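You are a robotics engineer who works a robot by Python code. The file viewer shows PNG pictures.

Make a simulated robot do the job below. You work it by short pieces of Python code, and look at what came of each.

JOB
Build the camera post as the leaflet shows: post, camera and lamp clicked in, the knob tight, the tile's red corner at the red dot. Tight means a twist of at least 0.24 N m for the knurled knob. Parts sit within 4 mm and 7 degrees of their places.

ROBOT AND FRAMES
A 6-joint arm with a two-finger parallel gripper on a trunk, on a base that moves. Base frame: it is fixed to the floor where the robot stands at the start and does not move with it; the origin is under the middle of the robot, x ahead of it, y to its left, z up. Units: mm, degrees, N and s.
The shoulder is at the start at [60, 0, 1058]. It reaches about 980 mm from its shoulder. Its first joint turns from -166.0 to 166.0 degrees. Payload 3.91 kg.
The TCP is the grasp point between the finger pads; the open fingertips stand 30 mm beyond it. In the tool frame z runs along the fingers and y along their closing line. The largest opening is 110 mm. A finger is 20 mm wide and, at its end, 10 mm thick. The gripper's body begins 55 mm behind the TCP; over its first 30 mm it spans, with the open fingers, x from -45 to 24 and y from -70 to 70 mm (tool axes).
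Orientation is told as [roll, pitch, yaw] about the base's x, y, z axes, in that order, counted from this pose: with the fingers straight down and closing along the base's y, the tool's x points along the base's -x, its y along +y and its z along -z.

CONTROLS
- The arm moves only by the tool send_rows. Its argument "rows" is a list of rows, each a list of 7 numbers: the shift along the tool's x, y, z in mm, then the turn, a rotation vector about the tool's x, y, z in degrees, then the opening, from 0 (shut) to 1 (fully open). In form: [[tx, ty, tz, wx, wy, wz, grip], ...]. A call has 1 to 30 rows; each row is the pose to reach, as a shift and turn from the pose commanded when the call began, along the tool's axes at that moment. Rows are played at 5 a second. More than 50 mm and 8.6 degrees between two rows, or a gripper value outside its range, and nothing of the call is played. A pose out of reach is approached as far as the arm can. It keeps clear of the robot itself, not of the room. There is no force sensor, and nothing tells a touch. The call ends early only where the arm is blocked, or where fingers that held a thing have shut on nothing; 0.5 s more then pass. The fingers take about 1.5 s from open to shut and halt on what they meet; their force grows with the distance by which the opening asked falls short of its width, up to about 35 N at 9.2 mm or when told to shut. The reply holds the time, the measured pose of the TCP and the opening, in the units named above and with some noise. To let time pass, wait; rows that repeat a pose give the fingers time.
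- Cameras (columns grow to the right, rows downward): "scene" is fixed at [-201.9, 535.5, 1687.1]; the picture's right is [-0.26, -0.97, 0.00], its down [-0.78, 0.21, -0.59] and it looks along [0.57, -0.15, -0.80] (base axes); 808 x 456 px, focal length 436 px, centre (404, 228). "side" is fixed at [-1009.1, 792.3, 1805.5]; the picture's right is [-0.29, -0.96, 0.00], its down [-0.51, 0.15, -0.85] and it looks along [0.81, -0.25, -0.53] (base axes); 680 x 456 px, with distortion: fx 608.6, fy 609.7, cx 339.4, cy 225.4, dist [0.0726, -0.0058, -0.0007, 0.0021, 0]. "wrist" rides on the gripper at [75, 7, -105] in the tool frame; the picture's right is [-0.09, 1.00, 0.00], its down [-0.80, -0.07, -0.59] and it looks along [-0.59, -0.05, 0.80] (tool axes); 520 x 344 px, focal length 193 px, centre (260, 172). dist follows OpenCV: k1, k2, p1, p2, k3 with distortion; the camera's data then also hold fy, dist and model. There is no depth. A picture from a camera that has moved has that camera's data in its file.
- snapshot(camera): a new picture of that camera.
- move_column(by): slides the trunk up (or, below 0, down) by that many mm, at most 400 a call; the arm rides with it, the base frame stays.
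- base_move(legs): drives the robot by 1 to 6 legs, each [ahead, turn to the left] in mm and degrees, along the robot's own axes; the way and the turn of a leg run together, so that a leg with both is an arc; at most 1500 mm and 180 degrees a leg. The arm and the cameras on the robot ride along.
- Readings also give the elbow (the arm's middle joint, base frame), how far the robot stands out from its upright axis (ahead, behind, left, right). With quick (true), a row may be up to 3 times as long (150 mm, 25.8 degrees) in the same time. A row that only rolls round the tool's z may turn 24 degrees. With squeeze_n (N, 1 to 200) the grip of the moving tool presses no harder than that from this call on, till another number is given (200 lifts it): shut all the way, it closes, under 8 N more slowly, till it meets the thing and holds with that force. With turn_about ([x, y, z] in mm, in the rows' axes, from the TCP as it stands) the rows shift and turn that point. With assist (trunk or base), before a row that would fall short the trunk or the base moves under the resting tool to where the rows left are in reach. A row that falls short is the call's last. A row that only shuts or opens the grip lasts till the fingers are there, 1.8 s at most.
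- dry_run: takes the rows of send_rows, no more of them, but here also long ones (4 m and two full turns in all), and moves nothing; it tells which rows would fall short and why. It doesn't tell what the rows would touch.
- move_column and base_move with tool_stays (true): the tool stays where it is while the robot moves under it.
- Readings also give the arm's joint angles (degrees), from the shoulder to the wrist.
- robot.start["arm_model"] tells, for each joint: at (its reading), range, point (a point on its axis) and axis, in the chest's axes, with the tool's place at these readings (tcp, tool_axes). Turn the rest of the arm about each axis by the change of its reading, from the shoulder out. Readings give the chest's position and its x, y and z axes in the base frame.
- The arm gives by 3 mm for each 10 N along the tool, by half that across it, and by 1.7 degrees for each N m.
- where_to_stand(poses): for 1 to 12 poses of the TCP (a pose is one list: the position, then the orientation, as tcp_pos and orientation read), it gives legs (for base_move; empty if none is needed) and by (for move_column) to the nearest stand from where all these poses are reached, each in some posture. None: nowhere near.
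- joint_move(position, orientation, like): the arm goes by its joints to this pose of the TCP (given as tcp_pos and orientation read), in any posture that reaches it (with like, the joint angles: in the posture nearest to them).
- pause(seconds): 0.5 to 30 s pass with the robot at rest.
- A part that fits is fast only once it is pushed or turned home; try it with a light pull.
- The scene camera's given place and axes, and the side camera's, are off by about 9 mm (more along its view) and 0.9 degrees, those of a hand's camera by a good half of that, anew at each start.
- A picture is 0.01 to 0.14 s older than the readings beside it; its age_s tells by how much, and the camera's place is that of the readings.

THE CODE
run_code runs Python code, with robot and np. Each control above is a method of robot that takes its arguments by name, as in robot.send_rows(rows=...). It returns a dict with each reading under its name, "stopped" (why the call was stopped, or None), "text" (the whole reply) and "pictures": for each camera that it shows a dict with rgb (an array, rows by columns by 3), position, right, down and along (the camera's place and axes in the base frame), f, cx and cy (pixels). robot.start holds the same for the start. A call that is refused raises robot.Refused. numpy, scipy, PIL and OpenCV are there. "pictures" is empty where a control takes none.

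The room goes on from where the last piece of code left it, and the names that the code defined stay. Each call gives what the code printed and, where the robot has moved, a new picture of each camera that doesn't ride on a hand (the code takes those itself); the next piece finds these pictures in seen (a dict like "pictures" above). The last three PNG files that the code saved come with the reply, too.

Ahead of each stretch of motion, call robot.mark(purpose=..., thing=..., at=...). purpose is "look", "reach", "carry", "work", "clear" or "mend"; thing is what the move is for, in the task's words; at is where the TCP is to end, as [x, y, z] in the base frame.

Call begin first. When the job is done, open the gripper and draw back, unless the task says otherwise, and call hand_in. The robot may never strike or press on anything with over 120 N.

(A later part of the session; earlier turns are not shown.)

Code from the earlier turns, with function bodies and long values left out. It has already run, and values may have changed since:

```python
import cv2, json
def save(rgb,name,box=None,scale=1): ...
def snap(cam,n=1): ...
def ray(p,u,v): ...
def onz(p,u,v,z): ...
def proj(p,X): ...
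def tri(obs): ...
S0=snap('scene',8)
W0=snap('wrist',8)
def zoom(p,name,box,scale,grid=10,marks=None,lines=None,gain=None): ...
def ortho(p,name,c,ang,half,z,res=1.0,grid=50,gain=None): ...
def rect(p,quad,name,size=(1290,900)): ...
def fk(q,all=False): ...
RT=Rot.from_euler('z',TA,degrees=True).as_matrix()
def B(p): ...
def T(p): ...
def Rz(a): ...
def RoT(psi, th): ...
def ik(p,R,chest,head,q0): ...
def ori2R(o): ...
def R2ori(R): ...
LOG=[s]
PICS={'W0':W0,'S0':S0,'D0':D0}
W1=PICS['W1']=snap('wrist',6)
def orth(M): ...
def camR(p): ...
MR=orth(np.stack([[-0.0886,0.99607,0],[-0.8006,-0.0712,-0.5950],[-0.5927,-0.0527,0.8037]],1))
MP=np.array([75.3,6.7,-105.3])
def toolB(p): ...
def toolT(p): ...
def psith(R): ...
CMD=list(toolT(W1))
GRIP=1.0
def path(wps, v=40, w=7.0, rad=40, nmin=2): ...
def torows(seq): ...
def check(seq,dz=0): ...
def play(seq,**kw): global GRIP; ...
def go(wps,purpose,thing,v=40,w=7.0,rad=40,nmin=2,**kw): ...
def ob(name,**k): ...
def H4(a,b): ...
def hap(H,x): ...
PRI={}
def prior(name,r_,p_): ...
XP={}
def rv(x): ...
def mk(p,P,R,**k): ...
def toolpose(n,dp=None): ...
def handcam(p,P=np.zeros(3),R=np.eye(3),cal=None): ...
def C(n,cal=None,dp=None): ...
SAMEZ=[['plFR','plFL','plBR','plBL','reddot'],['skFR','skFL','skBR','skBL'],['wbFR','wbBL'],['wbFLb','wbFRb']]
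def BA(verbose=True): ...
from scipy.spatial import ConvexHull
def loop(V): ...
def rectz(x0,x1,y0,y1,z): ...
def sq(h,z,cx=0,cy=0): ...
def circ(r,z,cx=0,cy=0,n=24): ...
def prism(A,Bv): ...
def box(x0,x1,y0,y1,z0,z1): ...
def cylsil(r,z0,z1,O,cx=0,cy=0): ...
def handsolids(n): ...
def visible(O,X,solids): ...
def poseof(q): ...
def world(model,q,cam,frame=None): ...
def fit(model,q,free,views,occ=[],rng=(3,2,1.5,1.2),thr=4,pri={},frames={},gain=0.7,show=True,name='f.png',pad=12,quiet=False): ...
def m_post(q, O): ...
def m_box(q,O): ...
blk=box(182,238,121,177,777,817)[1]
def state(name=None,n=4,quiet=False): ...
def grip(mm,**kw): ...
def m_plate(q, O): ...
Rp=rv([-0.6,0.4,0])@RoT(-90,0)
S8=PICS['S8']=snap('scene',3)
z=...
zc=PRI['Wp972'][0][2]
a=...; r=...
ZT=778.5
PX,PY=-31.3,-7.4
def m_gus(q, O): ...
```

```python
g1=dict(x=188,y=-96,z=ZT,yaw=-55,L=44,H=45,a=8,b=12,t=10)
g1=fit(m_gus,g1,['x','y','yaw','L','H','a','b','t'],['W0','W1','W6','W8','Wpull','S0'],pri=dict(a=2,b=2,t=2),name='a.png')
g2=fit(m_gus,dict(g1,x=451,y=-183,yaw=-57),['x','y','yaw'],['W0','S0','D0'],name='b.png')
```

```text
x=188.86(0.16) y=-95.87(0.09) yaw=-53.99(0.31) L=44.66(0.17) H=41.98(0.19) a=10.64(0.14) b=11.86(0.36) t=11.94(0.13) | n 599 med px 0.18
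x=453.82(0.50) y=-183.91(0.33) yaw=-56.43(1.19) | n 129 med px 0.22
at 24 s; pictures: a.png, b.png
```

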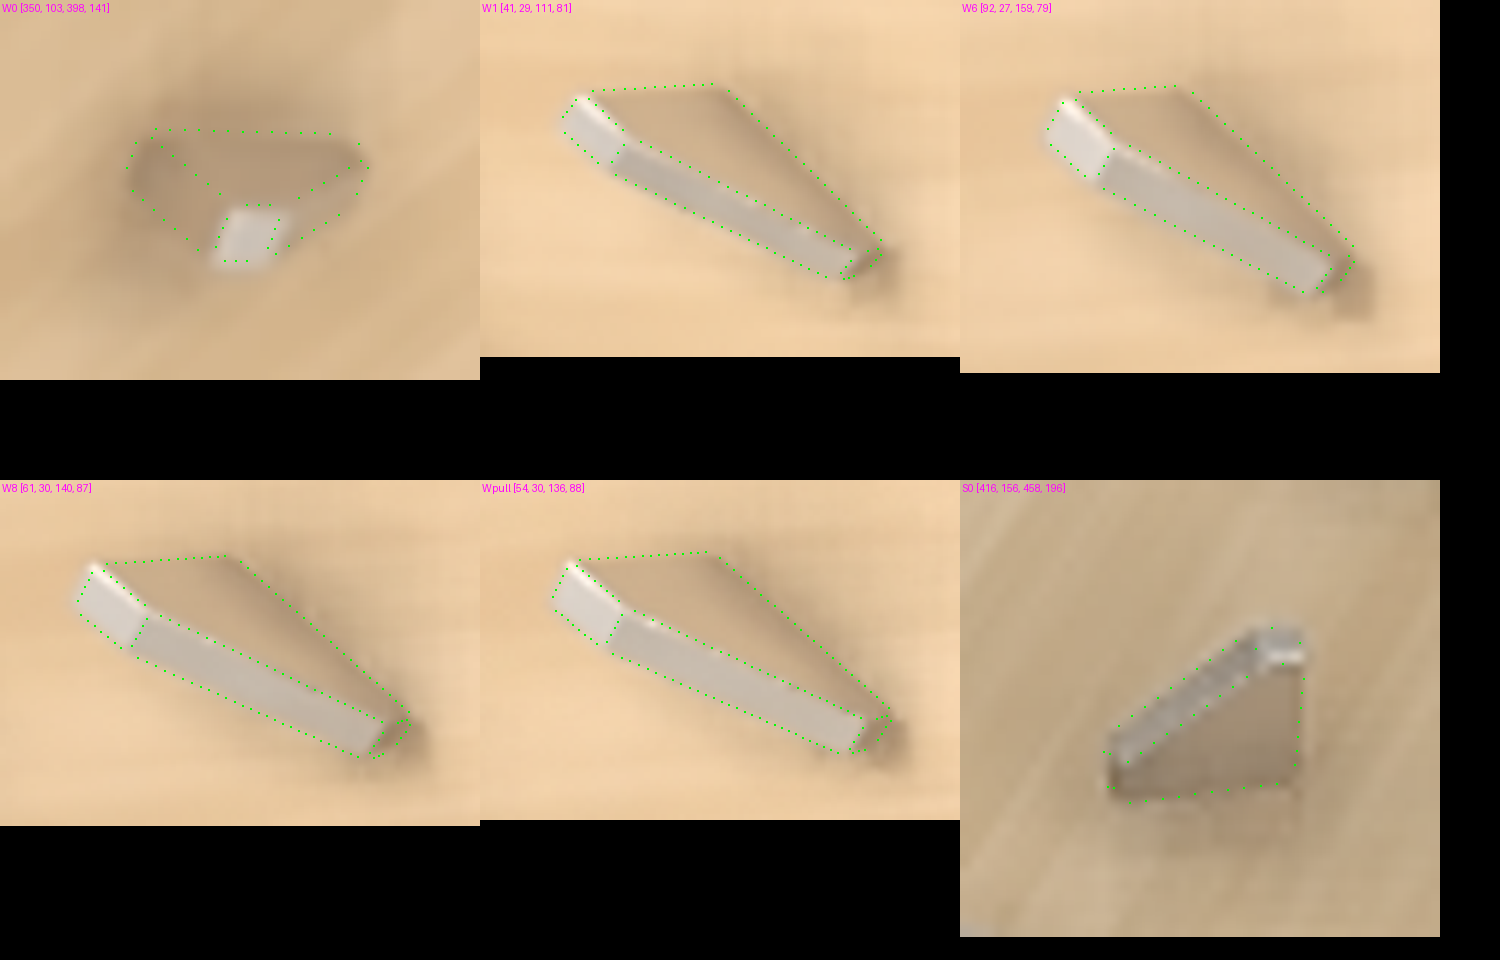

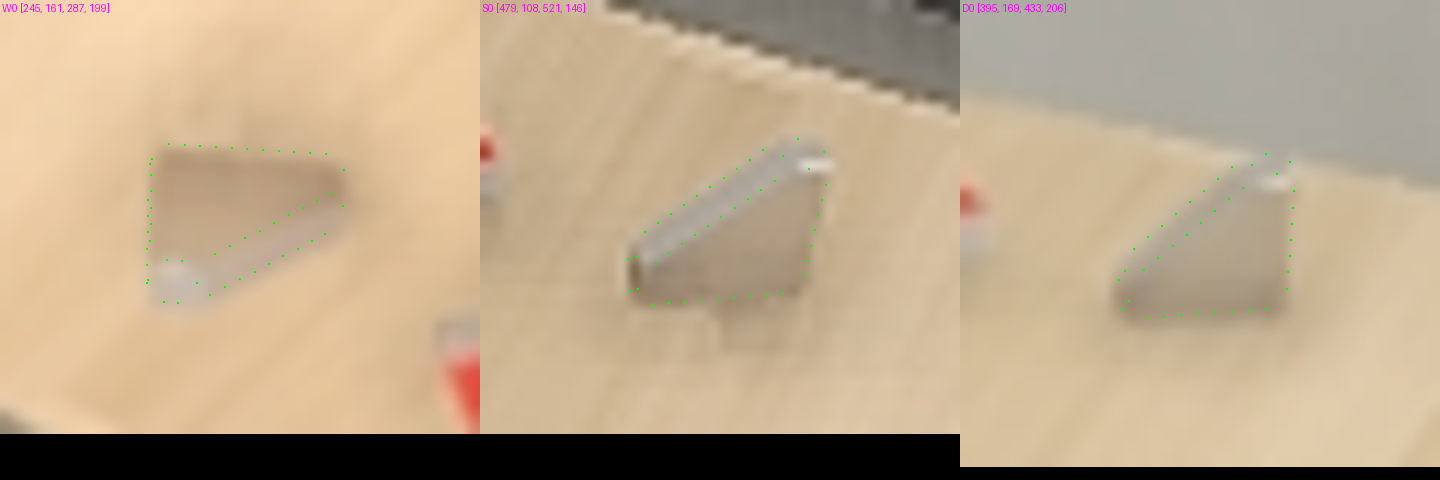

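```python
cc=handcam(W0);Rc=np.stack([cc['right'],cc['down'],cc['along']],1)
camA=box(-13,13,-13,13,-28,0)[1]@Rc.T+cc['position'];camN=box(-13,13,-13,13,-28,0)[1]@MR.T+MP
P,R=toolpose('W8');L=[]
for V in (camA,box(-45,24,-70,70,-100,-55)[1]):
    L+=[proj(C('S8'),e@R.T+P) for e in prism(V[:4],V[4:])[0]]
for z in(-110,-150,-205): L+=[proj(C('S8'),e@R.T+P) for e in loop(circ(42,z))]
zoom(S8,'a.png',(320,60,430,200),7,10,gain=0.7,lines=L,marks=proj(C('S8'),MP@R.T+P))
def placed(V,x,y,z,yaw): return V@Rz(yaw).T+[x,y,z]
OBST=dict(table=box(-1200,560,-262,380,740,ZT)[1],plate=box(-121,99,-143,38,ZT,789)[1],socket=placed(box(-18,18,-18,18,789,840)[1],PX,PY,0,0),
 slots=placed(box(-69,69,-11,11,789,799)[1],PX,PY,0,0),post=placed(box(-10,10,-10,10,789,1005)[1],PX,PY,0,0),stud=placed(box(-4,4,-4,4,1000,1023)[1],PX,PY,0,0),
 leaf=np.array([[x,y+(x-134)*0.022,z] for x in(-300,135) for y,z in((90,ZT),(232,1030),(290,ZT))]),block=blk,wall=box(-1200,900,400,500,0,2500)[1],
 g1=placed(box(-44,0,-5,5,0,44)[1],g1['x'],g1['y'],ZT,g1['yaw']),g2=placed(box(-44,0,-5,5,0,44)[1],g2['x'],g2['y'],ZT,g2['yaw']))
for k,(u,v,z,h) in dict(tile=(469,120.5,790,32),short=(454.5,141,818,17),long=(434.3,109,866,20),camera=(376,114,817,25),lamp=(343,303,830,30),knob=(338,381,803,17)).items():
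    X=onz(C('S0'),u,v,z);print(k,X.round(1));OBST[k]=placed(box(-h,h,-h,h,ZT,z)[1],X[0],X[1],0,0)
def surf(V,st=7):
    o=V[0];a,b,c=V[1]-o,V[3]-o,V[4]-o;n=[max(2,int(np.linalg.norm(k)/st)+2) for k in(a,b,c)]
    G=np.stack(np.meshgrid(*[np.linspace(0,1,k) for k in n]),-1).reshape(-1,3);G=G[((G==0)|(G==1)).any(1)];return o+G@np.array([a,b,c])
HB=dict(body=surf(box(-45,26,-72,72,-102,-55)[1]),cam=np.r_[surf(camA),surf(camN),surf(box(30,95,0,22,-135,-105)[1])],wrist=np.concatenate([circ(45,z) for z in np.arange(-100,-200,-10)]))
def sdist(X,V):
    E=ConvexHull(V).equations;return (X@E[:,:3].T+E[:,3]).max(1)
HELD=None
def clear(seq,dz=0,lim=25):
    L=LOG[-1];q=np.array(L['joint angles']);ch=np.array(L['chest position'])+[0,0,dz];hd=np.degrees(np.arctan2(L['chest axes'][0][1],L['chest axes'][0][0]))
    full=[];prev=(CMD[0],CMD[1],GRIP)
    for x in seq: full+=[((prev[0]+x[0])/2,orth(prev[1]+x[1]),max(prev[2],x[2])),x];prev=x
    pts={}
    for p,R,g in full:
        o=max(g*110,L['opening'] if g==0 else 0)/2
        d=dict(HB,finger=np.concatenate([np.r_[surf(box(-10,10,sg*o,sg*(o+10),-55,30)[1]),surf(box(-10,10,sg*o,sg*(o+15),-55,8)[1])] for sg in(1,-1)]))
        if HELD is not None: d['held']=HELD
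        for k,V in d.items(): pts.setdefault(k,[]).append(V@R.T+p)
        q,_=ik(B(p),RT@R,ch,hd,q);J=T(fk(q,True)[2]@Rz(hd).T+ch)
        pts.setdefault('arm',[]).append(np.r_[np.linspace(J[1],J[3],15),np.linspace(J[3],J[5],15)])
    out=[]
    for k,V in pts.items():
        V=np.concatenate(V)
        for n,O in OBST.items():
            d=sdist(V,O);m=d.min()-(62 if k=='arm' else 0)
            if m<lim: out.append('%s-%s %.0f@%.0f%%'%(k,n,m,100*d.argmin()/len(d)))
    print('clearances:',out)
def test(wps,dz=0,**k): seq=path(wps,**k);check(seq,dz);clear(seq,dz)
def gpose(q,loc,th,dpsi=0,up=0): return placed(np.array(loc,float),q['x'],q['y'],q['z']+up,q['yaw']),RoT(q['yaw']+dpsi,th)
GL=(-28.7,0,43.6)
GRIP_=GRIP;GRIP=0.35
wp=[((PX,PY,1068),RoT(-90,0),40),((120,-120,1050),RoT(-80,8)),gpose(g1,GL,35,up=42)+(36,)]
test(wp);GRIP=GRIP_
```

```text
tile [440.5 -65.5 790. ]
short [307.5 -71.2 818. ]
long [355.4  16.4 866. ]
camera [313.3 189.1 817. ]
lamp [-275.5  -58.2  830. ]
knob [-415.8 -129.   803. ]
rows 14 end q [ 29.  41.   0. 109. -36.  56. -31.] margin [129.  77.  99.  28. 128.  56. 136.] min|q6| 48.0 err 0.0
clearances: ['finger-post 9@1%', 'finger-stud 6@18%', 'finger-g1 13@97%']
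at 24 s; pictures: a.png
```

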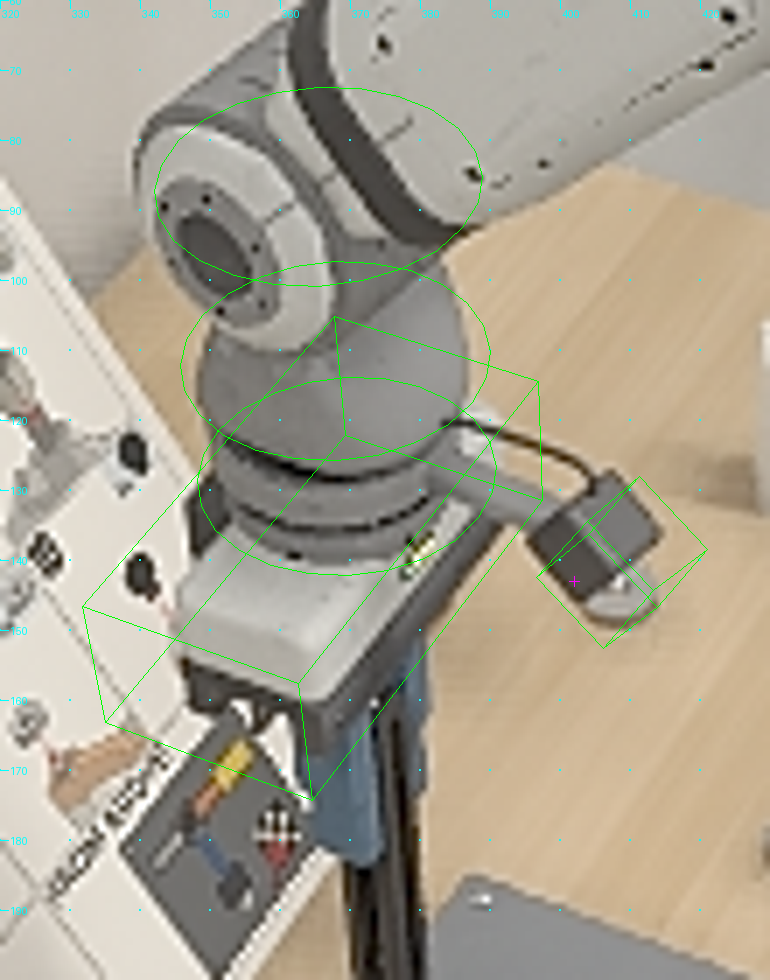

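```python
def mark(purpose,thing,p): robot.mark(purpose=purpose,thing=thing,at=list(map(float,B(p).round(1))))
wp=[((PX+2,PY-65,1000),RoT(-90,0),42),((120,-125,960),RoT(-75,12)),gpose(g1,GL,35,up=42)+(36,)]
GRIP=42/110;test(wp);GRIP=0
mark('clear','post',wp[0][0]);grip(42)
r=go(wp,'reach','gusset')
W9=state('W9',6)
g1=fit(m_gus,dict(g1,t=10.5,H=43),['x','y','yaw','L','H','a','t'],['W9','W0'],pri=dict(a=2,b=2,t=2),name='a.png')
zoom(W9,'w.png',(0,0,520,230),2.8,20)
```

```text
rows 12 end q [ 29.  41.   0. 109. -36.  56. -31.] margin [130.  77.  99.  20. 128.  59. 138.] min|q6| 44.0 err 0.0
clearances: ['body-stud 19@2%', 'finger-post 9@9%', 'finger-stud 15@9%', 'finger-g1 13@96%']
rows 12 end q [ 29.  41.   0. 109. -36.  56. -31.] margin [130.  77.  99.  20. 128.  59. 138.] min|q6| 44.0 err 0.0
W9 t 27.9 tcp [172.2 -73.8 864.8] [-53.79  34.95   0.1 ] err [ 0.2 -1.2  0.7] [-0.02  0.12  0.19] (rd [-0.1 -0.4  0.5] ) open 37.7 q [29.0, 41.2, 0.0, 108.8, -36.1, 56.0, -30.9] chest [82.9, 98.8, 1057.9]
x=189.72(0.30) y=-94.41(0.55) yaw=-53.93(0.90) L=44.53(0.64) H=40.94(0.84) a=12.29(0.58) t=12.28(0.48) | n 57 med px 0.07
at 28 s; pictures: scene, side, a.png, w.png
```

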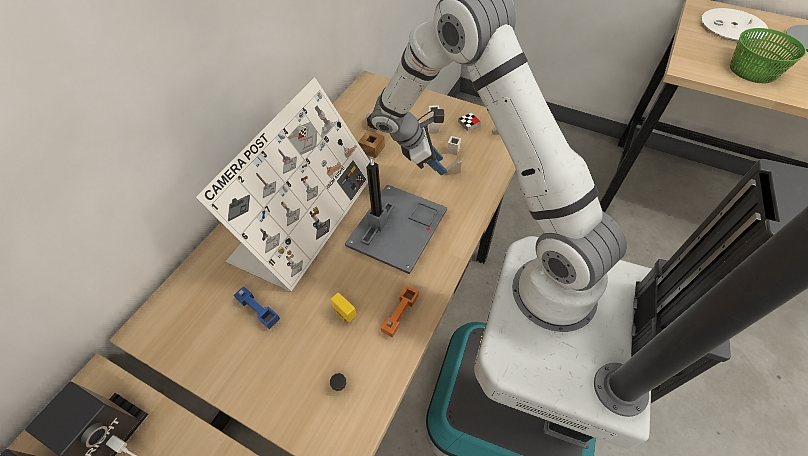

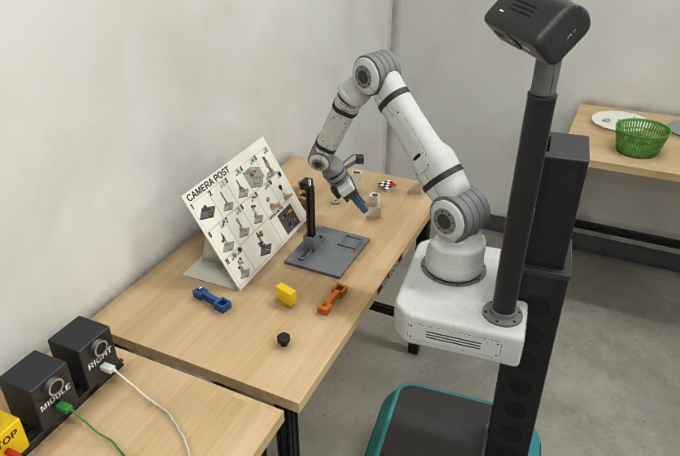

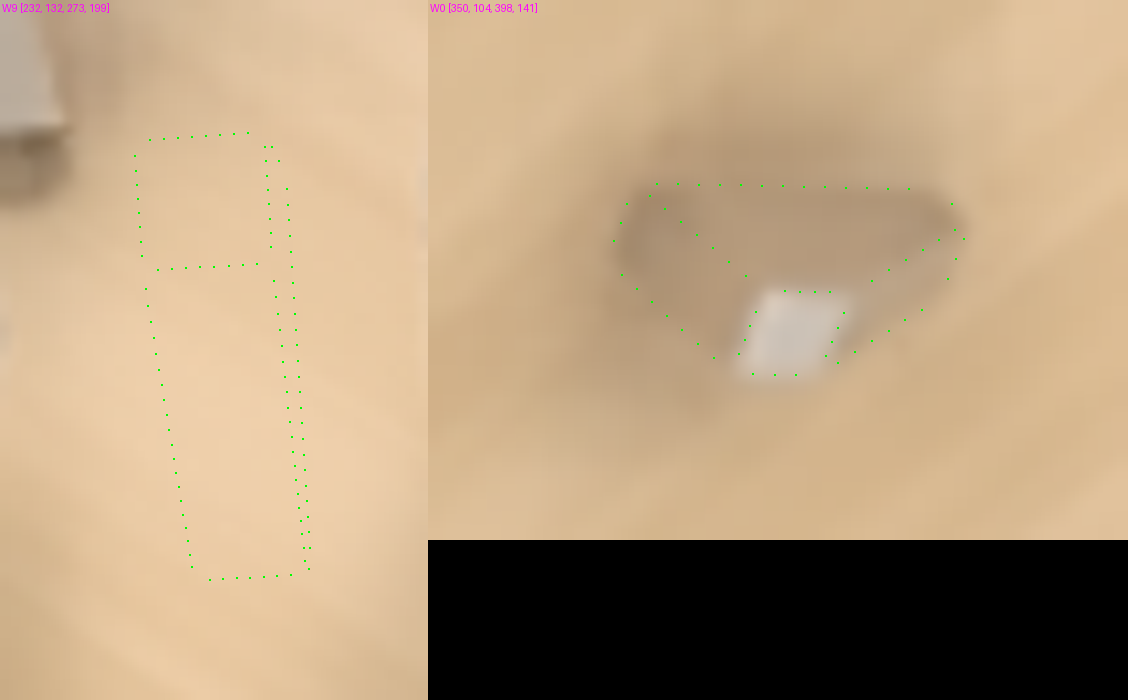

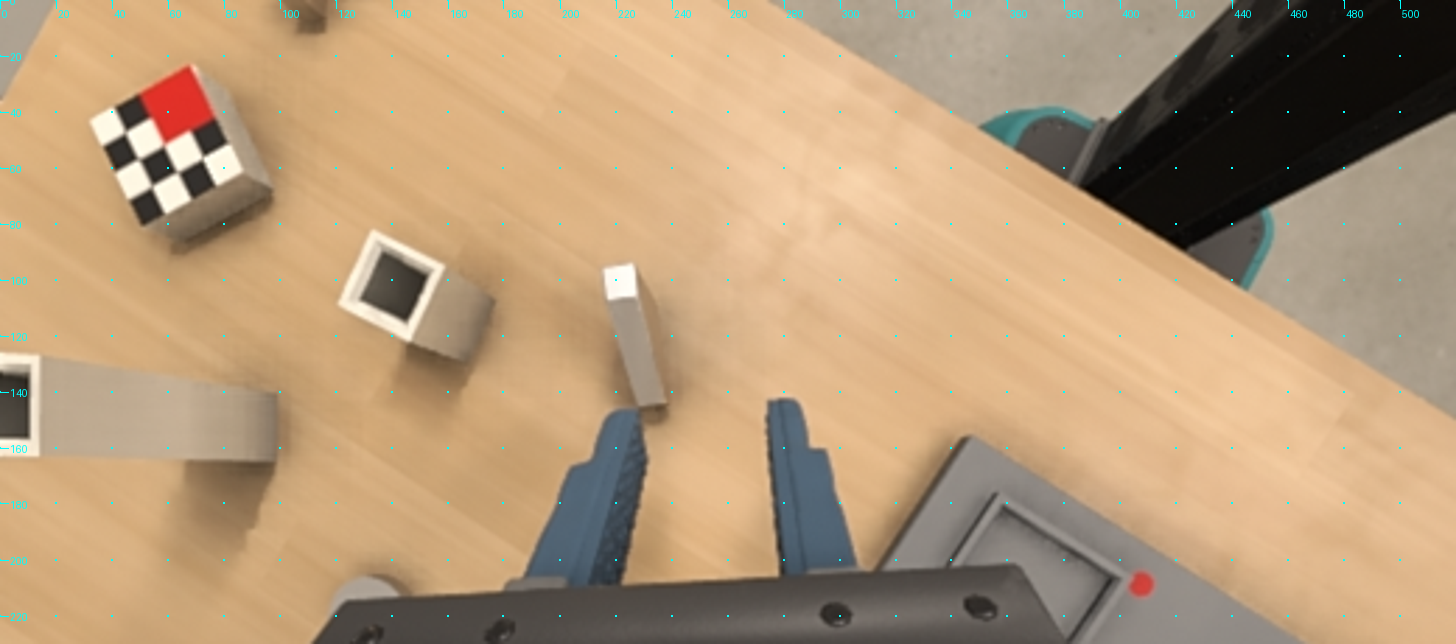

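```python
S9=PICS['S9']=snap('scene',4);D9=PICS['D9']=snap('side',4)
save(np.clip(np.abs(S9['rgb']-S0['rgb'])*4,0,255),'b.png',(180,50,560,420),3)
zoom(W9,'a.png',(0,10,250,175),6,10)
zoom(W9,'c.png',(300,140,440,240),7,10)
```

```text
at 28 s; pictures: b.png, a.png, c.png
```

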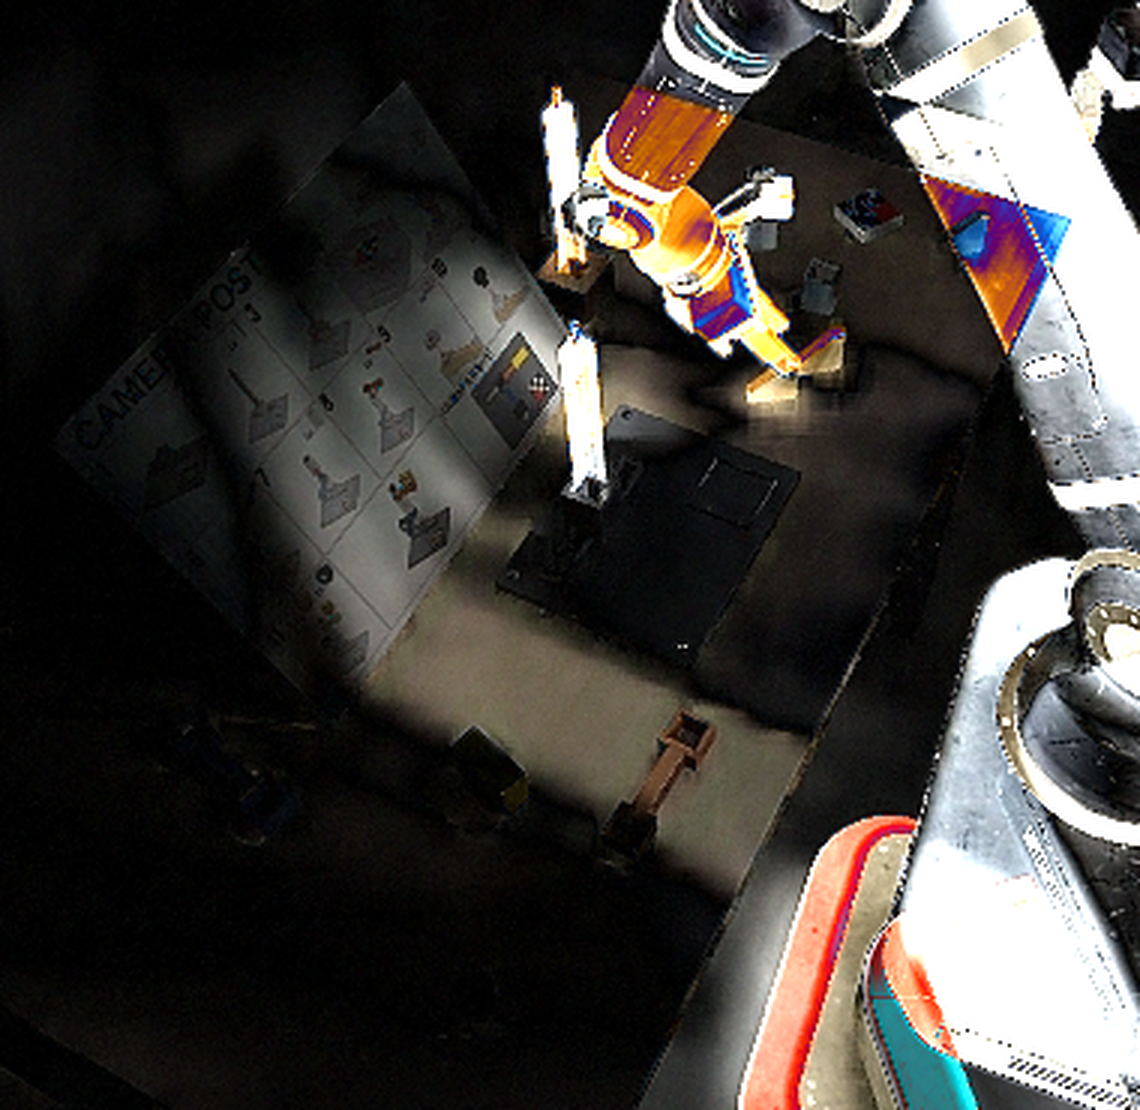

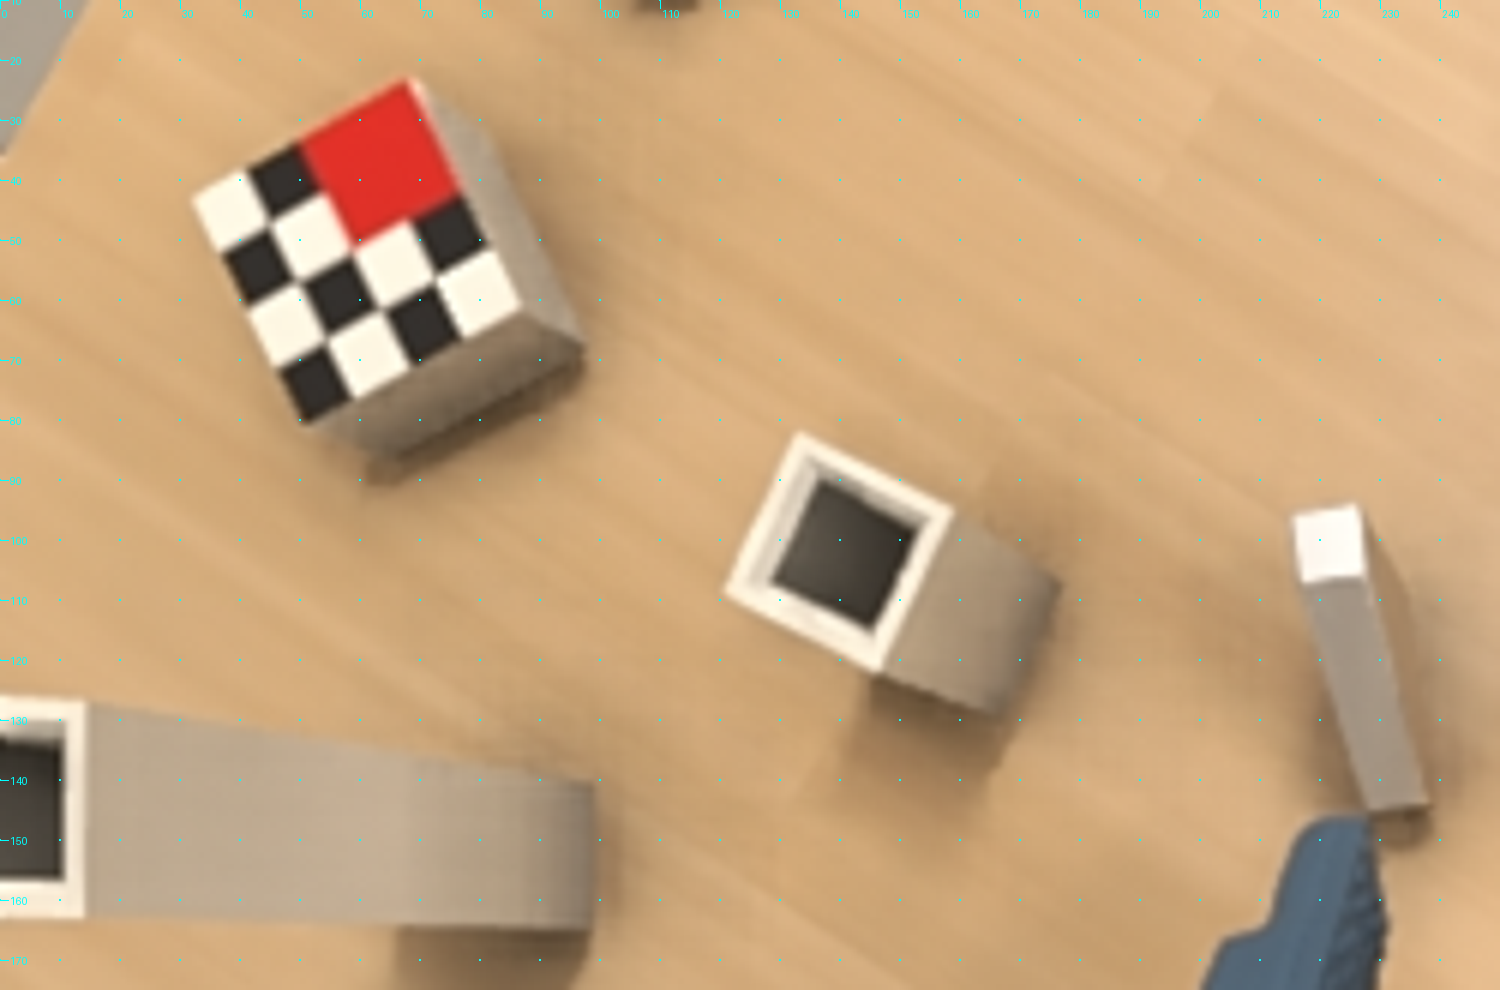

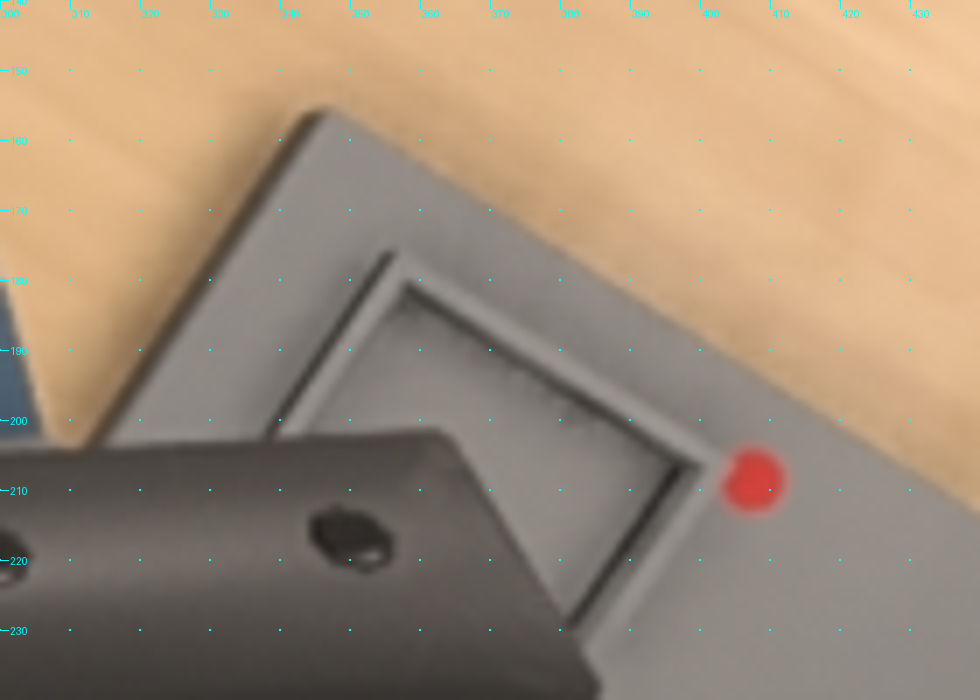

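```python
print('pred',proj(C('W9'),[XP['reddot'],XP['plFR']]))
def redc(n,X,R=9):
    u=proj(C(n),X)[0];x0,y0=int(u[0])-R,int(u[1])-R
    if x0<0 or y0<0: return None
    a=PICS[n]['rgb'][y0:y0+2*R+1,x0:x0+2*R+1];w=np.clip((a[...,0]-a[...,1])-50,0,40);yy,xx=np.mgrid[:2*R+1,:2*R+1]
    return ((xx*w).sum()/w.sum()+x0+.5,(yy*w).sum()/w.sum()+y0+.5)
ob('reddot',W9=(407.6,208.6));ob('plFR',W9=(347.1,155.1))
ob('pkFR',W9=(357.7,180.1),W1=(129.6,27.1));ob('pkFL',W9=(400.6,206.1),W1=(161.6,28.2));SAMEZ.append(['pkFR','pkFL'])
# tile checker corners, refined in each view
def subpix(n,u,w=3):
    g=PICS[n]['rgb'][...,1].astype(np.float32)
    if not(w+2<u[0]<g.shape[1]-w-2 and w+2<u[1]<g.shape[0]-w-2): return None
    return tuple(cv2.cornerSubPix(g,np.float32([[u]])-0.5,(w,w),(-1,-1),(3,50,0.001))[0,0].astype(float)+0.5)
print(tri([(C('W9'),58.7,51),(C('W0'),295,196.5),(C('S0'),469.5,119.8)]))
def m_tile(q,O):
    h=q['h'];E,S=box(-h,h,-h,h,0,q['H']);g=q['g']
    for k in(-1,0,1): E+=[np.array([[k*g,-2*g,q['H']],[k*g,2*g,q['H']]]),np.array([[-2*g,k*g,q['H']],[2*g,k*g,q['H']]])]
    return E,[S]
def m_slv(q,O):
    h=q['h'];E,S=box(-h,h,-h,h,0,q['H']);return E,[S]
for uv in [(68.5,22.7),(31.7,43),(50.7,80.8),(87,61.3)]: print('tile',onz(C('W9'),*uv,793).round(1))
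for uv in [(133.3,81.5),(159,94.8),(146.7,122),(120.5,108.7)]: print('short',onz(C('W9'),*uv,818).round(1))
for uv in [(215.5,95.8),(226.3,93.8),(216.8,107),(227.7,105.7)]: print('gus',onz(C('W9'),*uv,822).round(1))
for uv in [(228,145),(238,143.8)]: print('gus low',onz(C('W9'),*uv,790).round(1))
for uv in [(81,59),(71,72.3),(90.3,89.7),(100.7,77.7)]: print('long',onz(C('W3'),*uv,864).round(1))
```

```text
pred [[405.03686647 209.17003073]
 [346.04059129 156.2692203 ]]
(array([437.8, -67.6, 796. ]), [1.4, 1.8, 0.4])
tile [ 446.  -101.7  793. ]
tile [472.7 -59.2 793. ]
tile [430.7 -34.  793. ]
tile [404.5 -75.8 793. ]
short [324.5 -84.9 818. ]
short [295.  -87.5 818. ]
short [291.6 -57.8 818. ]
short [321.7 -54.8 818. ]
gus [ 244.  -115.9  822. ]
gus [ 236.  -123.1  822. ]
gus [ 237.2 -107.5  822. ]
gus [ 228.8 -114.2  822. ]
gus low [216.1 -81.8 790. ]
gus low [207.2 -89.1 790. ]
long [353.6   0.2 864. ]
long [379.1  15.2 864. ]
long [365.3  40.7 864. ]
long [339.5  25.7 864. ]
at 28 s; pictures: none, as the robot has not moved
```

```python
qt=fit(m_tile,dict(x=438,y=-67.6,z=ZT,yaw=-32,h=25,H=15,g=12.3),['x','y','yaw','h','H','g'],['W0','W3','W9','S0'],name='a.png')
qs=fit(m_slv,dict(x=308,y=-71,z=ZT,yaw=5,h=15,H=40),['x','y','yaw','h','H'],['W1','W3','W6','W9','S0'],name='b.png')
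qL=fit(m_slv,dict(x=358,y=20,z=ZT,yaw=30,h=15,H=88),['x','y','yaw','h','H'],['W1','W3','W4','W6','W9','S0'],name='c.png',rng=(4,3,2,1.2))
```

```text
x=438.42(0.19) y=-67.47(0.07) yaw=-31.82(0.17) h=24.52(0.07) H=15.10(0.16) g=12.35(0.09) | n 638 med px 0.38
x=308.89(0.19) y=-70.81(0.06) yaw=5.25(0.26) h=15.15(0.05) H=38.83(0.27) | n 340 med px 0.27
x=364.49(0.12) y=21.34(0.05) yaw=30.41(0.18) h=15.24(0.04) H=80.13(0.11) | n 607 med px 0.18
at 28 s; pictures: a.png, b.png, c.png
```

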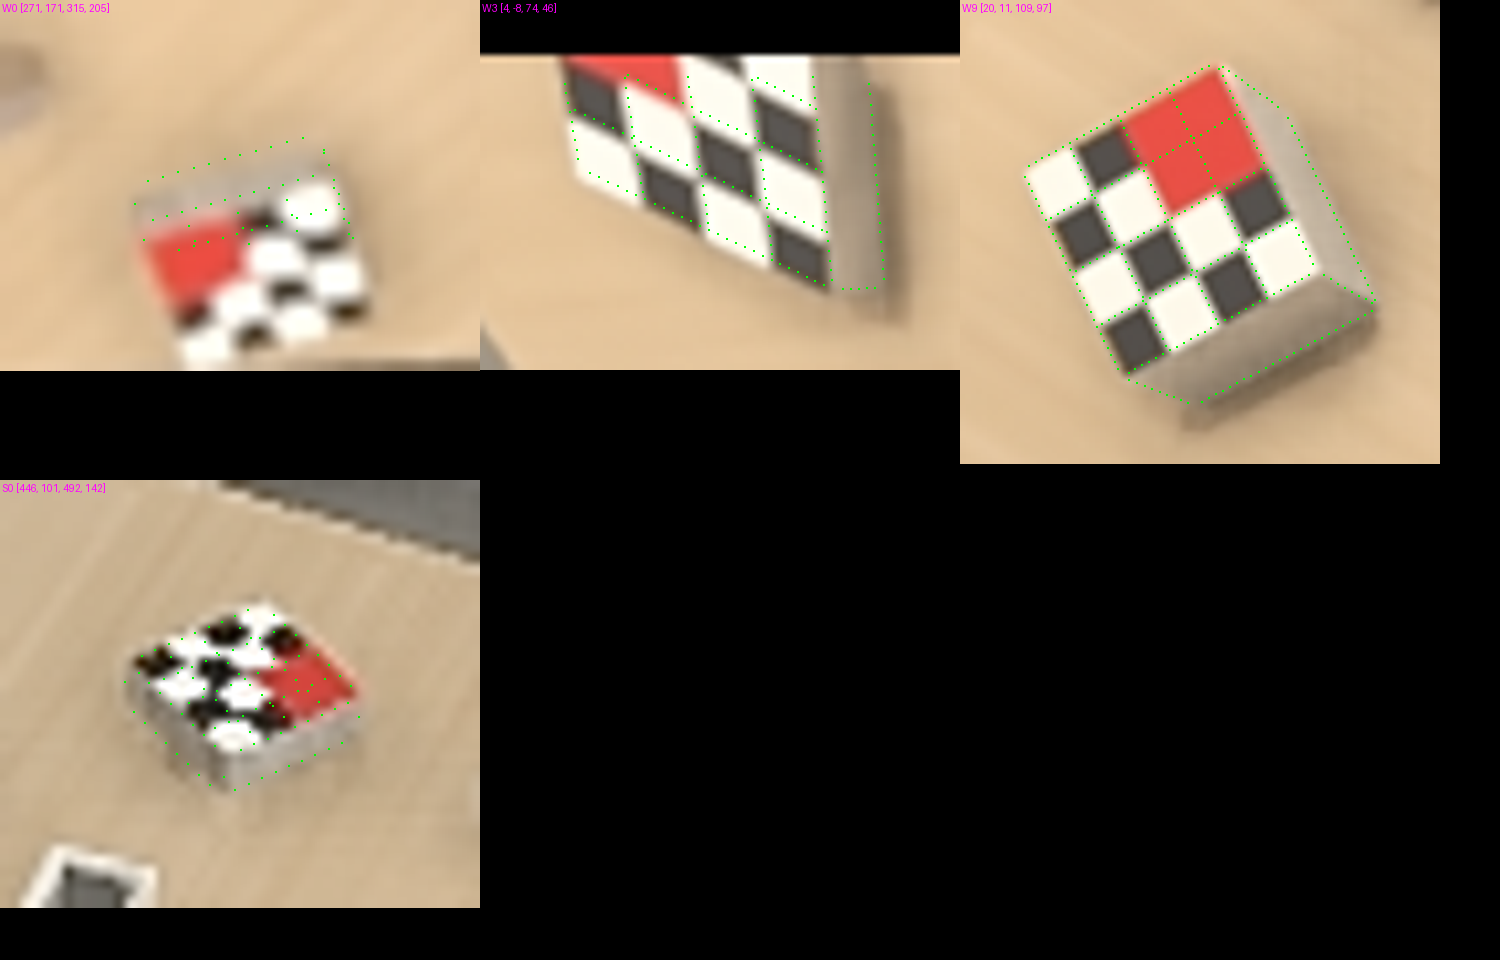

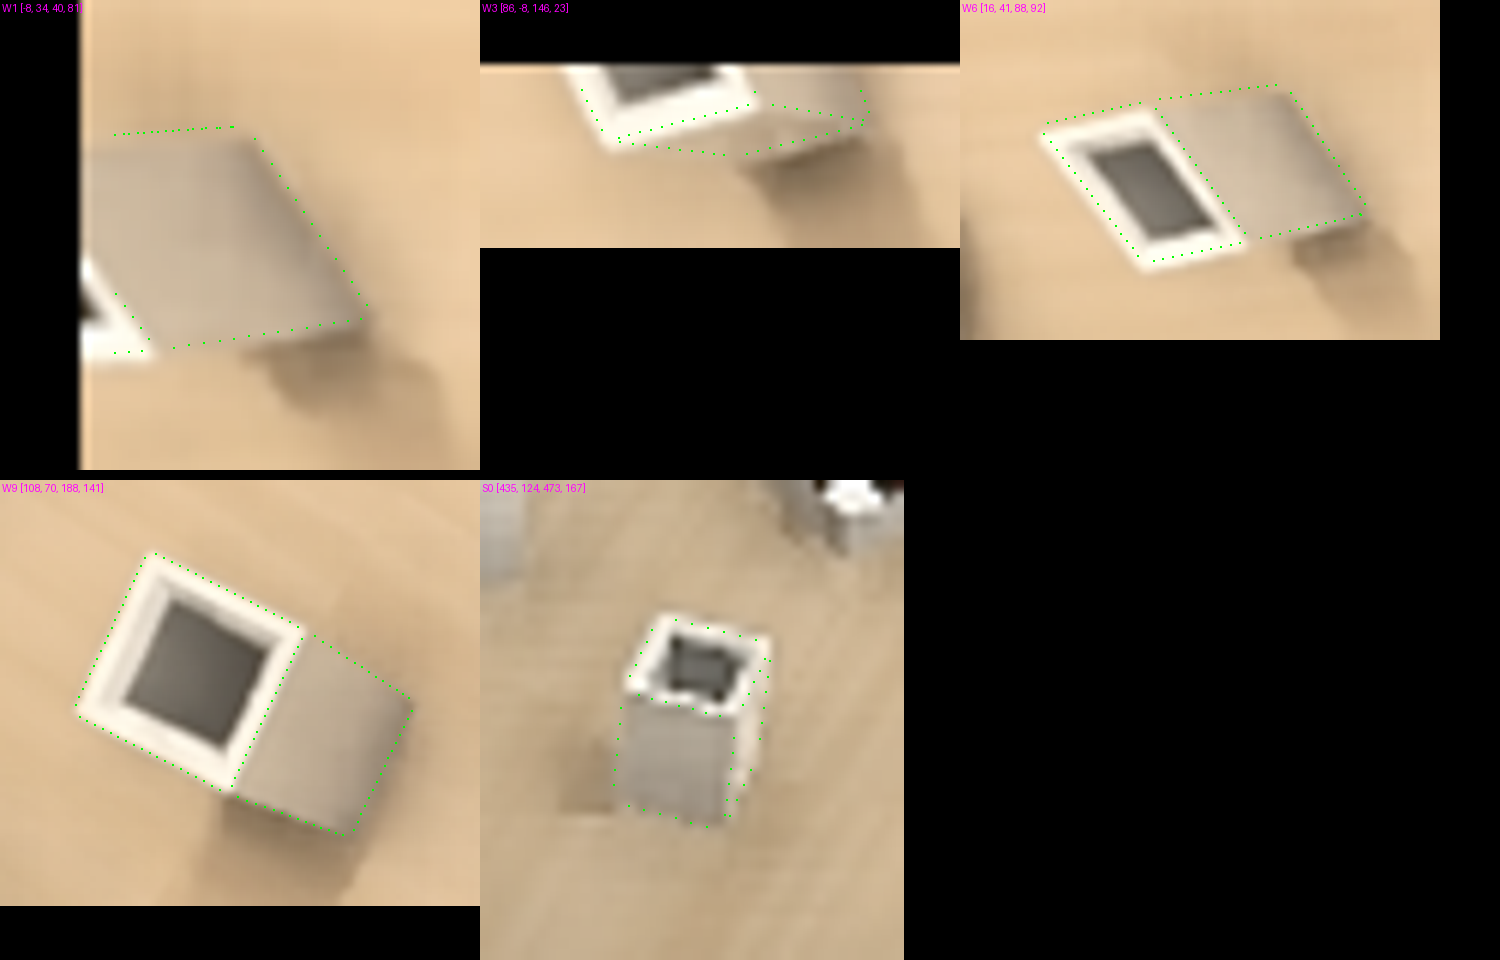

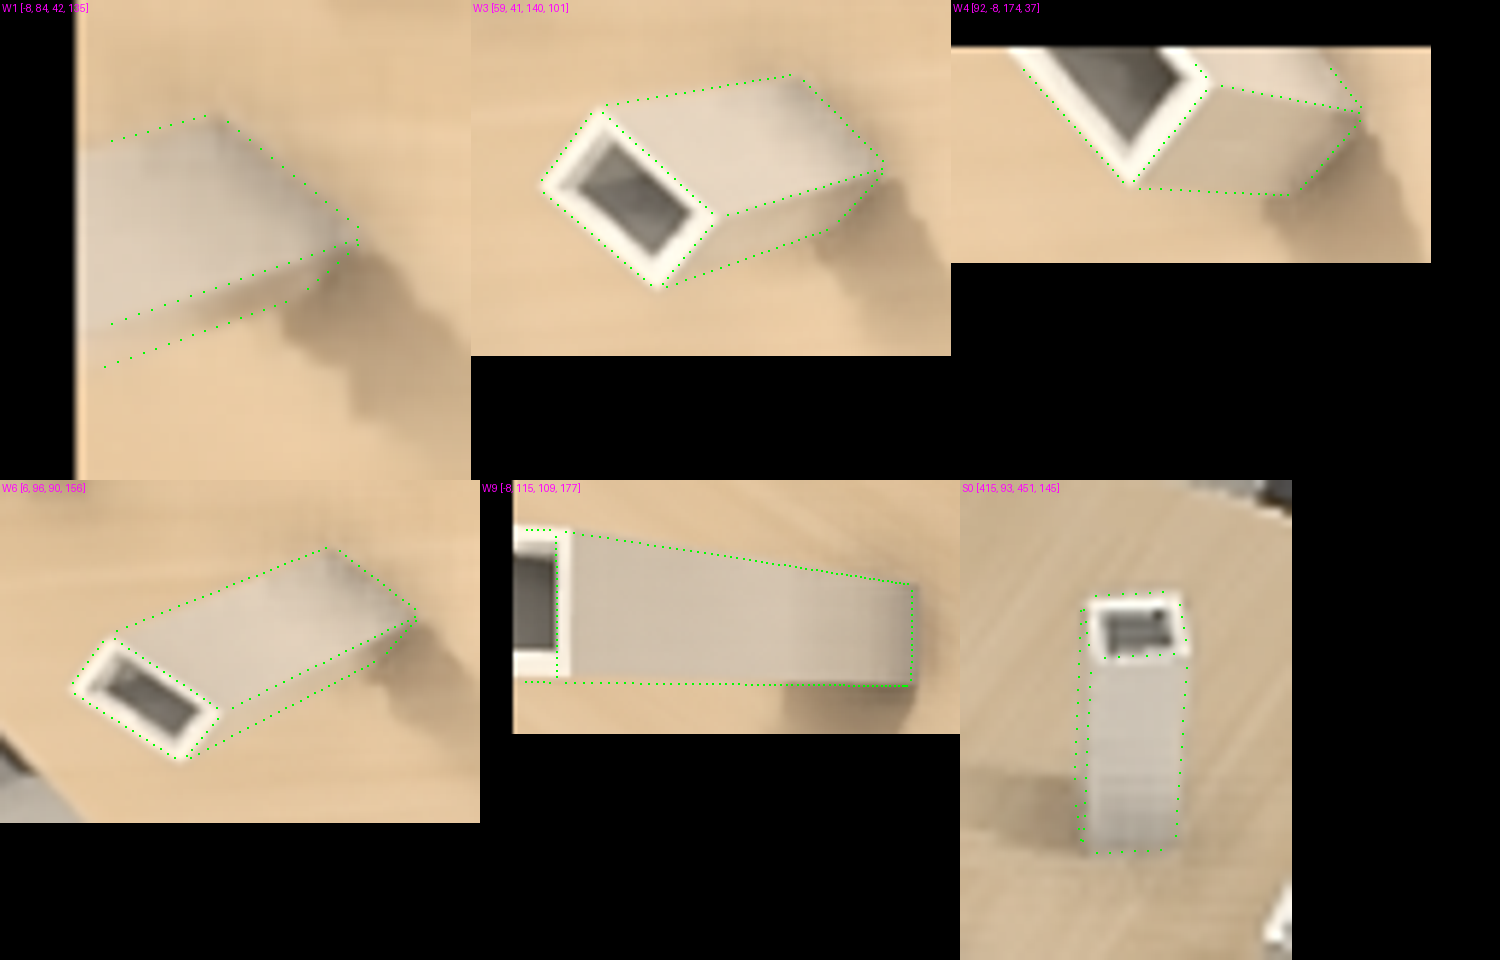

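```python
def m_quad(q,O):
    return loop([[q['x%d'%i],q['y%d'%i],0] for i in range(4)]),[]
def obsquad(names,V,views,occ=[],rng=(2.5,1.5,1)):
    V=np.array(V,float)
    for v in views:
        u=proj(C(v),V);h,w=PICS[v]['rgb'].shape[:2]
        ok=(u[:,0]>6)&(u[:,0]<w-6)&(u[:,1]>6)&(u[:,1]<h-6)&visible(C(v)['position'],V,list(occ)+(handsolids(v) if v[0]=='W' else []))
        if not ok.any(): continue
        q=dict(x=0,y=0,z=V[0,2]);[q.update({'x%d'%i:V[i,0],'y%d'%i:V[i,1]}) for i in range(4)]
        q=fit(m_quad,q,['x','y'],[v],occ=occ,rng=rng,show=False,quiet=True)
        q=fit(m_quad,q,[a+str(i) for a in'xy' for i in range(4)],[v],occ=occ,rng=(0.9,0.8),show=False,quiet=True)
        u=proj(C(v),[[q['x%d'%i]+q['x'],q['y%d'%i]+q['y'],q['z']] for i in range(4)])
        print(names[0],v,round(q['x'],1),round(q['y'],1),ok*1)
        for i in range(4):
            if ok[i]: ob(names[i],**{v:tuple(u[i])})
    if list(names) not in SAMEZ: SAMEZ.append(list(names))
def top(q,dx=0,dy=0): return placed(sq(q['h'],q['H']),q['x']+dx,q['y']+dy,q['z'],q['yaw'])
obsquad(['ss%d'%i for i in range(4)],top(qs,0.5,2),['W6','W7','W8','Wpull'],rng=(1.2,1))
obsquad(['ss%d'%i for i in range(4)],top(qs),['W9'],rng=(1.2,1))
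obsquad(['ls%d'%i for i in range(4)],top(qL),['W3','W4','W6','W7','W8','Wpull'],rng=(1.2,1))
ob('ls0',W9=(14.2,126.8));ob('ls3',W9=(14.1,162.7))
postS=[OBST['post'],OBST['socket'],placed(box(-13,13,-13,13,789,1090)[1],PX,PY,0,0)]
obsquad(['plFL','plFR','plBR','plBL'],rectz(-121.4,98.6,-142.3,37.8,789),['W1','W3','W6','W7','W8','Wpull'],occ=postS,rng=(1.2,1))
for v in ['W6','W7','W8','Wpull']:
    u=redc(v,XP['reddot'],7)
    if u: ob('reddot',**{v:u})
g=[]
for i,j in [(-1,0),(-1,1),(0,1),(1,1),(-1,-1)]:
    nm='tc%d%d'%(i,j);g.append(nm)
    for v,dy in [('W9',0),('W3',2.5),('W6',2.5),('W8',2.5),('Wpull',2.5)]:
        X=placed(np.array([i*12.35,j*12.35,15.1]),qt['x'],qt['y']+dy,ZT,qt['yaw']);u0=proj(C(v),X)[0];u=subpix(v,u0)
        if u and np.linalg.norm(u-u0)<2: ob(nm,**{v:u})
SAMEZ.append(g)
ob('tc00',W9=(58.7,51),W0=(294.5,196.7),S0=(469.3,119.8));g.append('tc00')
BA(True)
```

```text
ss0 W6 1.2 -0.3 [1 1 1 1]
ss0 W7 0.4 -0.1 [1 1 1 1]
ss0 W8 0.2 -1.4 [0 0 1 1]
ss0 Wpull -0.4 -0.9 [0 0 0 1]
ss0 W9 -0.1 -0.1 [1 1 1 1]
ls0 W3 -0.2 -0.1 [1 1 1 1]
ls0 W4 -0.4 0.1 [0 0 1 1]
ls0 W6 0.1 0.2 [1 1 1 1]
ls0 W7 -1.1 0.5 [1 0 1 1]
ls0 W8 -1.5 -1.5 [0 0 0 1]
plFL W1 -0.5 -0.0 [1 1 1 1]
plFL W3 0.4 -1.2 [0 0 1 1]
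plFL W6 0.1 0.7 [0 0 1 1]
plFL W7 -0.7 0.8 [0 0 1 1]
plFL W8 0.1 -1.0 [0 0 1 1]
plFL Wpull -0.3 -0.2 [0 0 1 1]
{'m': array([ 9.94,  7.53, -9.98,  0.13,  0.36, -0.4 ]), 'S': array([-0.96,  2.72, -3.72,  0.24,  0.65, -0.29]), 'D': array([-0.25, -4.78, 10.82,  0.24,  0.15,  0.16]), 'f': array([-0.25, -0.08,  0.06]), 'fing': array([ 9.28, 28.97])} sd mount [0.62 0.47 0.91 0.07 0.11 0.07]
D0 rms 0.24 8 []
S0 rms 0.25 13 []
W0 rms 0.23 10 [-0.16  0.24  0.25  0.06  0.02  0.02]
W1 rms 0.23 20 [-0.34  0.25  0.26  0.01  0.    0.01]
W2 rms 0.19 11 [ 1.05 -0.39 -0.63 -0.02 -0.   -0.07]
W3 rms 0.21 24 [-0.09  0.19  0.26 -0.01  0.04 -0.03]
W4 rms 0.18 9 [ 0.2  -0.39 -0.35  0.01 -0.05 -0.  ]
W5 rms 0.14 3 [-0.07 -0.01 -0.19 -0.   -0.    0.01]
W6 rms 0.18 15 [-0.33 -0.12 -0.03  0.02  0.04  0.02]
W7 rms 0.15 9 [ 0.39 -0.46 -0.32 -0.01 -0.01  0.  ]
W8 rms 0.11 5 [-0.32  0.33  0.36  0.02  0.01  0.03]
W9 rms 0.19 13 [ 0.16  0.52  0.06  0.   -0.08 -0.03]
Wpull rms 0.12 3 [-0.13 -0.17  0.21 -0.01 -0.01  0.03]
reddot [  11.3 -128.2  789.9] {'S0': 0.4, 'D0': 0.6, 'W0': 0.4, 'W1': 0.2, 'W9': 0.2}
washer [268.8  56.8 785.4] {'S0': 0.2, 'D0': 0.0, 'W0': 0.2, 'W1': 0.2, 'W3': 0.1, 'W4': 0.1}
posttip [ 208.5  145.3 1017.5] {'S0': 0.1, 'D0': 0.1, 'W0': 0.0, 'W2': 0.5, 'W3': 1.0, 'W4': 0.3}
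plFR [  97.9 -143.2  789.7] {'S0': 0.0, 'D0': 0.3, 'W0': 0.4, 'W1': 0.1, 'W9': 0.4}
plFL [-121.2 -142.9  789.7] {'S0': 0.4, 'D0': 0.4, 'W1': 0.4}
plBR [ 98.3  36.  789.7] {'S0': 0.4, 'D0': 0.3, 'W0': 0.5, 'W1': 0.3, 'W3': 0.4, 'W6': 0.2, 'W7': 0.4, 'W8': 0.0, 'Wpull': 0.1}
plBL [-121.5   36.6  789.7] {'S0': 0.5, 'D0': 0.4, 'W1': 0.4, 'W3': 0.3, 'W6': 0.5, 'W7': 0.2, 'W8': 0.3, 'Wpull': 0.2}
leafBR [133.8  89.8 785. ] {'S0': 0.2, 'D0': 0.3, 'W0': 0.4, 'W1': 0.2, 'W2': 0.2, 'W3': 0.1, 'W4': 0.1, 'W6': 0.3}
faFR [ 85.9  94.3 794.4] {'S0': 0.2, 'W0': 0.2, 'W1': 0.3, 'W2': 0.1, 'W3': 0.2, 'W4': 0.2, 'W6': 0.0}
faFL [  2.4  92.6 794.2] {'S0': 0.3, 'W0': 0.1, 'W1': 0.1, 'W2': 0.2, 'W3': 0.2}
faBR [ 84.8 128.5 852.6] {'S0': 0.3, 'W0': 0.2, 'W2': 0.3, 'W3': 0.1, 'W6': 0.3}
faBL [  1.6 126.  853.5] {'S0': 0.8, 'W2': 0.2, 'W3': 0.0}
skFR [-13.6 -26.  840.1] {'W1': 0.2, 'W3': 0.2}
skFL [-50.1 -25.7 840.1] {'W1': 0.2, 'W3': 0.1}
skBR [-13.5  10.1 840.1] {'W1': 0.2, 'W3': 0.2}
skBL [-49.6  10.1 840.1] {'W1': 0.2, 'W3': 0.2}
wbFR [236.5 117.8 817.9] {'W1': 0.2, 'W2': 0.3, 'W3': 0.0, 'W4': 0.3, 'W5': 0.2}
wbBL [181.4 174.6 817.9] {'W1': 0.6, 'W2': 0.1, 'W3': 0.7, 'W4': 0.5, 'W5': 0.2, 'W6': 0.5}
wbFLb [180.9 118.7 779.6] {'W1': 0.3, 'W2': 0.3, 'W3': 0.3, 'W5': 0.2, 'W6': 0.2}
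wbFRb [236.8 118.6 779.5] {'W1': 0.4, 'W2': 0.3, 'W3': 0.2}
camFR [324.5 171.4 817.6] {'W1': 0.3, 'W2': 0.2, 'W3': 0.2, 'W4': 0.1}
pkFR [  74.8 -124.5  794.1] {'W9': 0.4, 'W1': 0.4}
pkFL [  21.8 -125.4  794.2] {'W9': 0.3, 'W1': 0.6}
ss0 [295.2 -87.3 818.7] {'W6': 0.1, 'W7': 0.1, 'W9': 0.1}
ss1 [325.6 -84.3 818.7] {'W6': 0.2, 'W7': 0.2, 'W9': 0.3}
ss2 [322.5 -54.1 818.7] {'W6': 0.2, 'W7': 0.2, 'W8': 0.1, 'W9': 0.2}
ss3 [292.1 -57.1 818.7] {'W6': 0.1, 'W7': 0.1, 'W8': 0.1, 'Wpull': 0.2, 'W9': 0.2}
ls0 [359.   -0.6 858.2] {'W3': 0.2, 'W6': 0.2, 'W7': 0.1, 'W9': 0.3}
ls1 [385.7  14.9 858.1] {'W3': 0.1, 'W6': 0.1}
ls2 [370.3  41.2 858.1] {'W3': 0.0, 'W4': 0.1, 'W6': 0.2, 'W7': 0.1}
ls3 [343.9  25.6 858.1] {'W3': 0.1, 'W4': 0.2, 'W6': 0.1, 'W7': 0.2, 'W8': 0.1, 'W9': 0.4}
tc-10 [428.8 -60.7 794.5] {'W9': 0.1, 'W3': 0.1}
tc01 [445.9 -56.8 794.5] {'W9': 0.0, 'W3': 0.0}
tc00 [440.1 -68.  794.6] {'W9': 0.1, 'W0': 0.4, 'S0': 0.2}
at 28 s; pictures: none, as the robot has not moved
```

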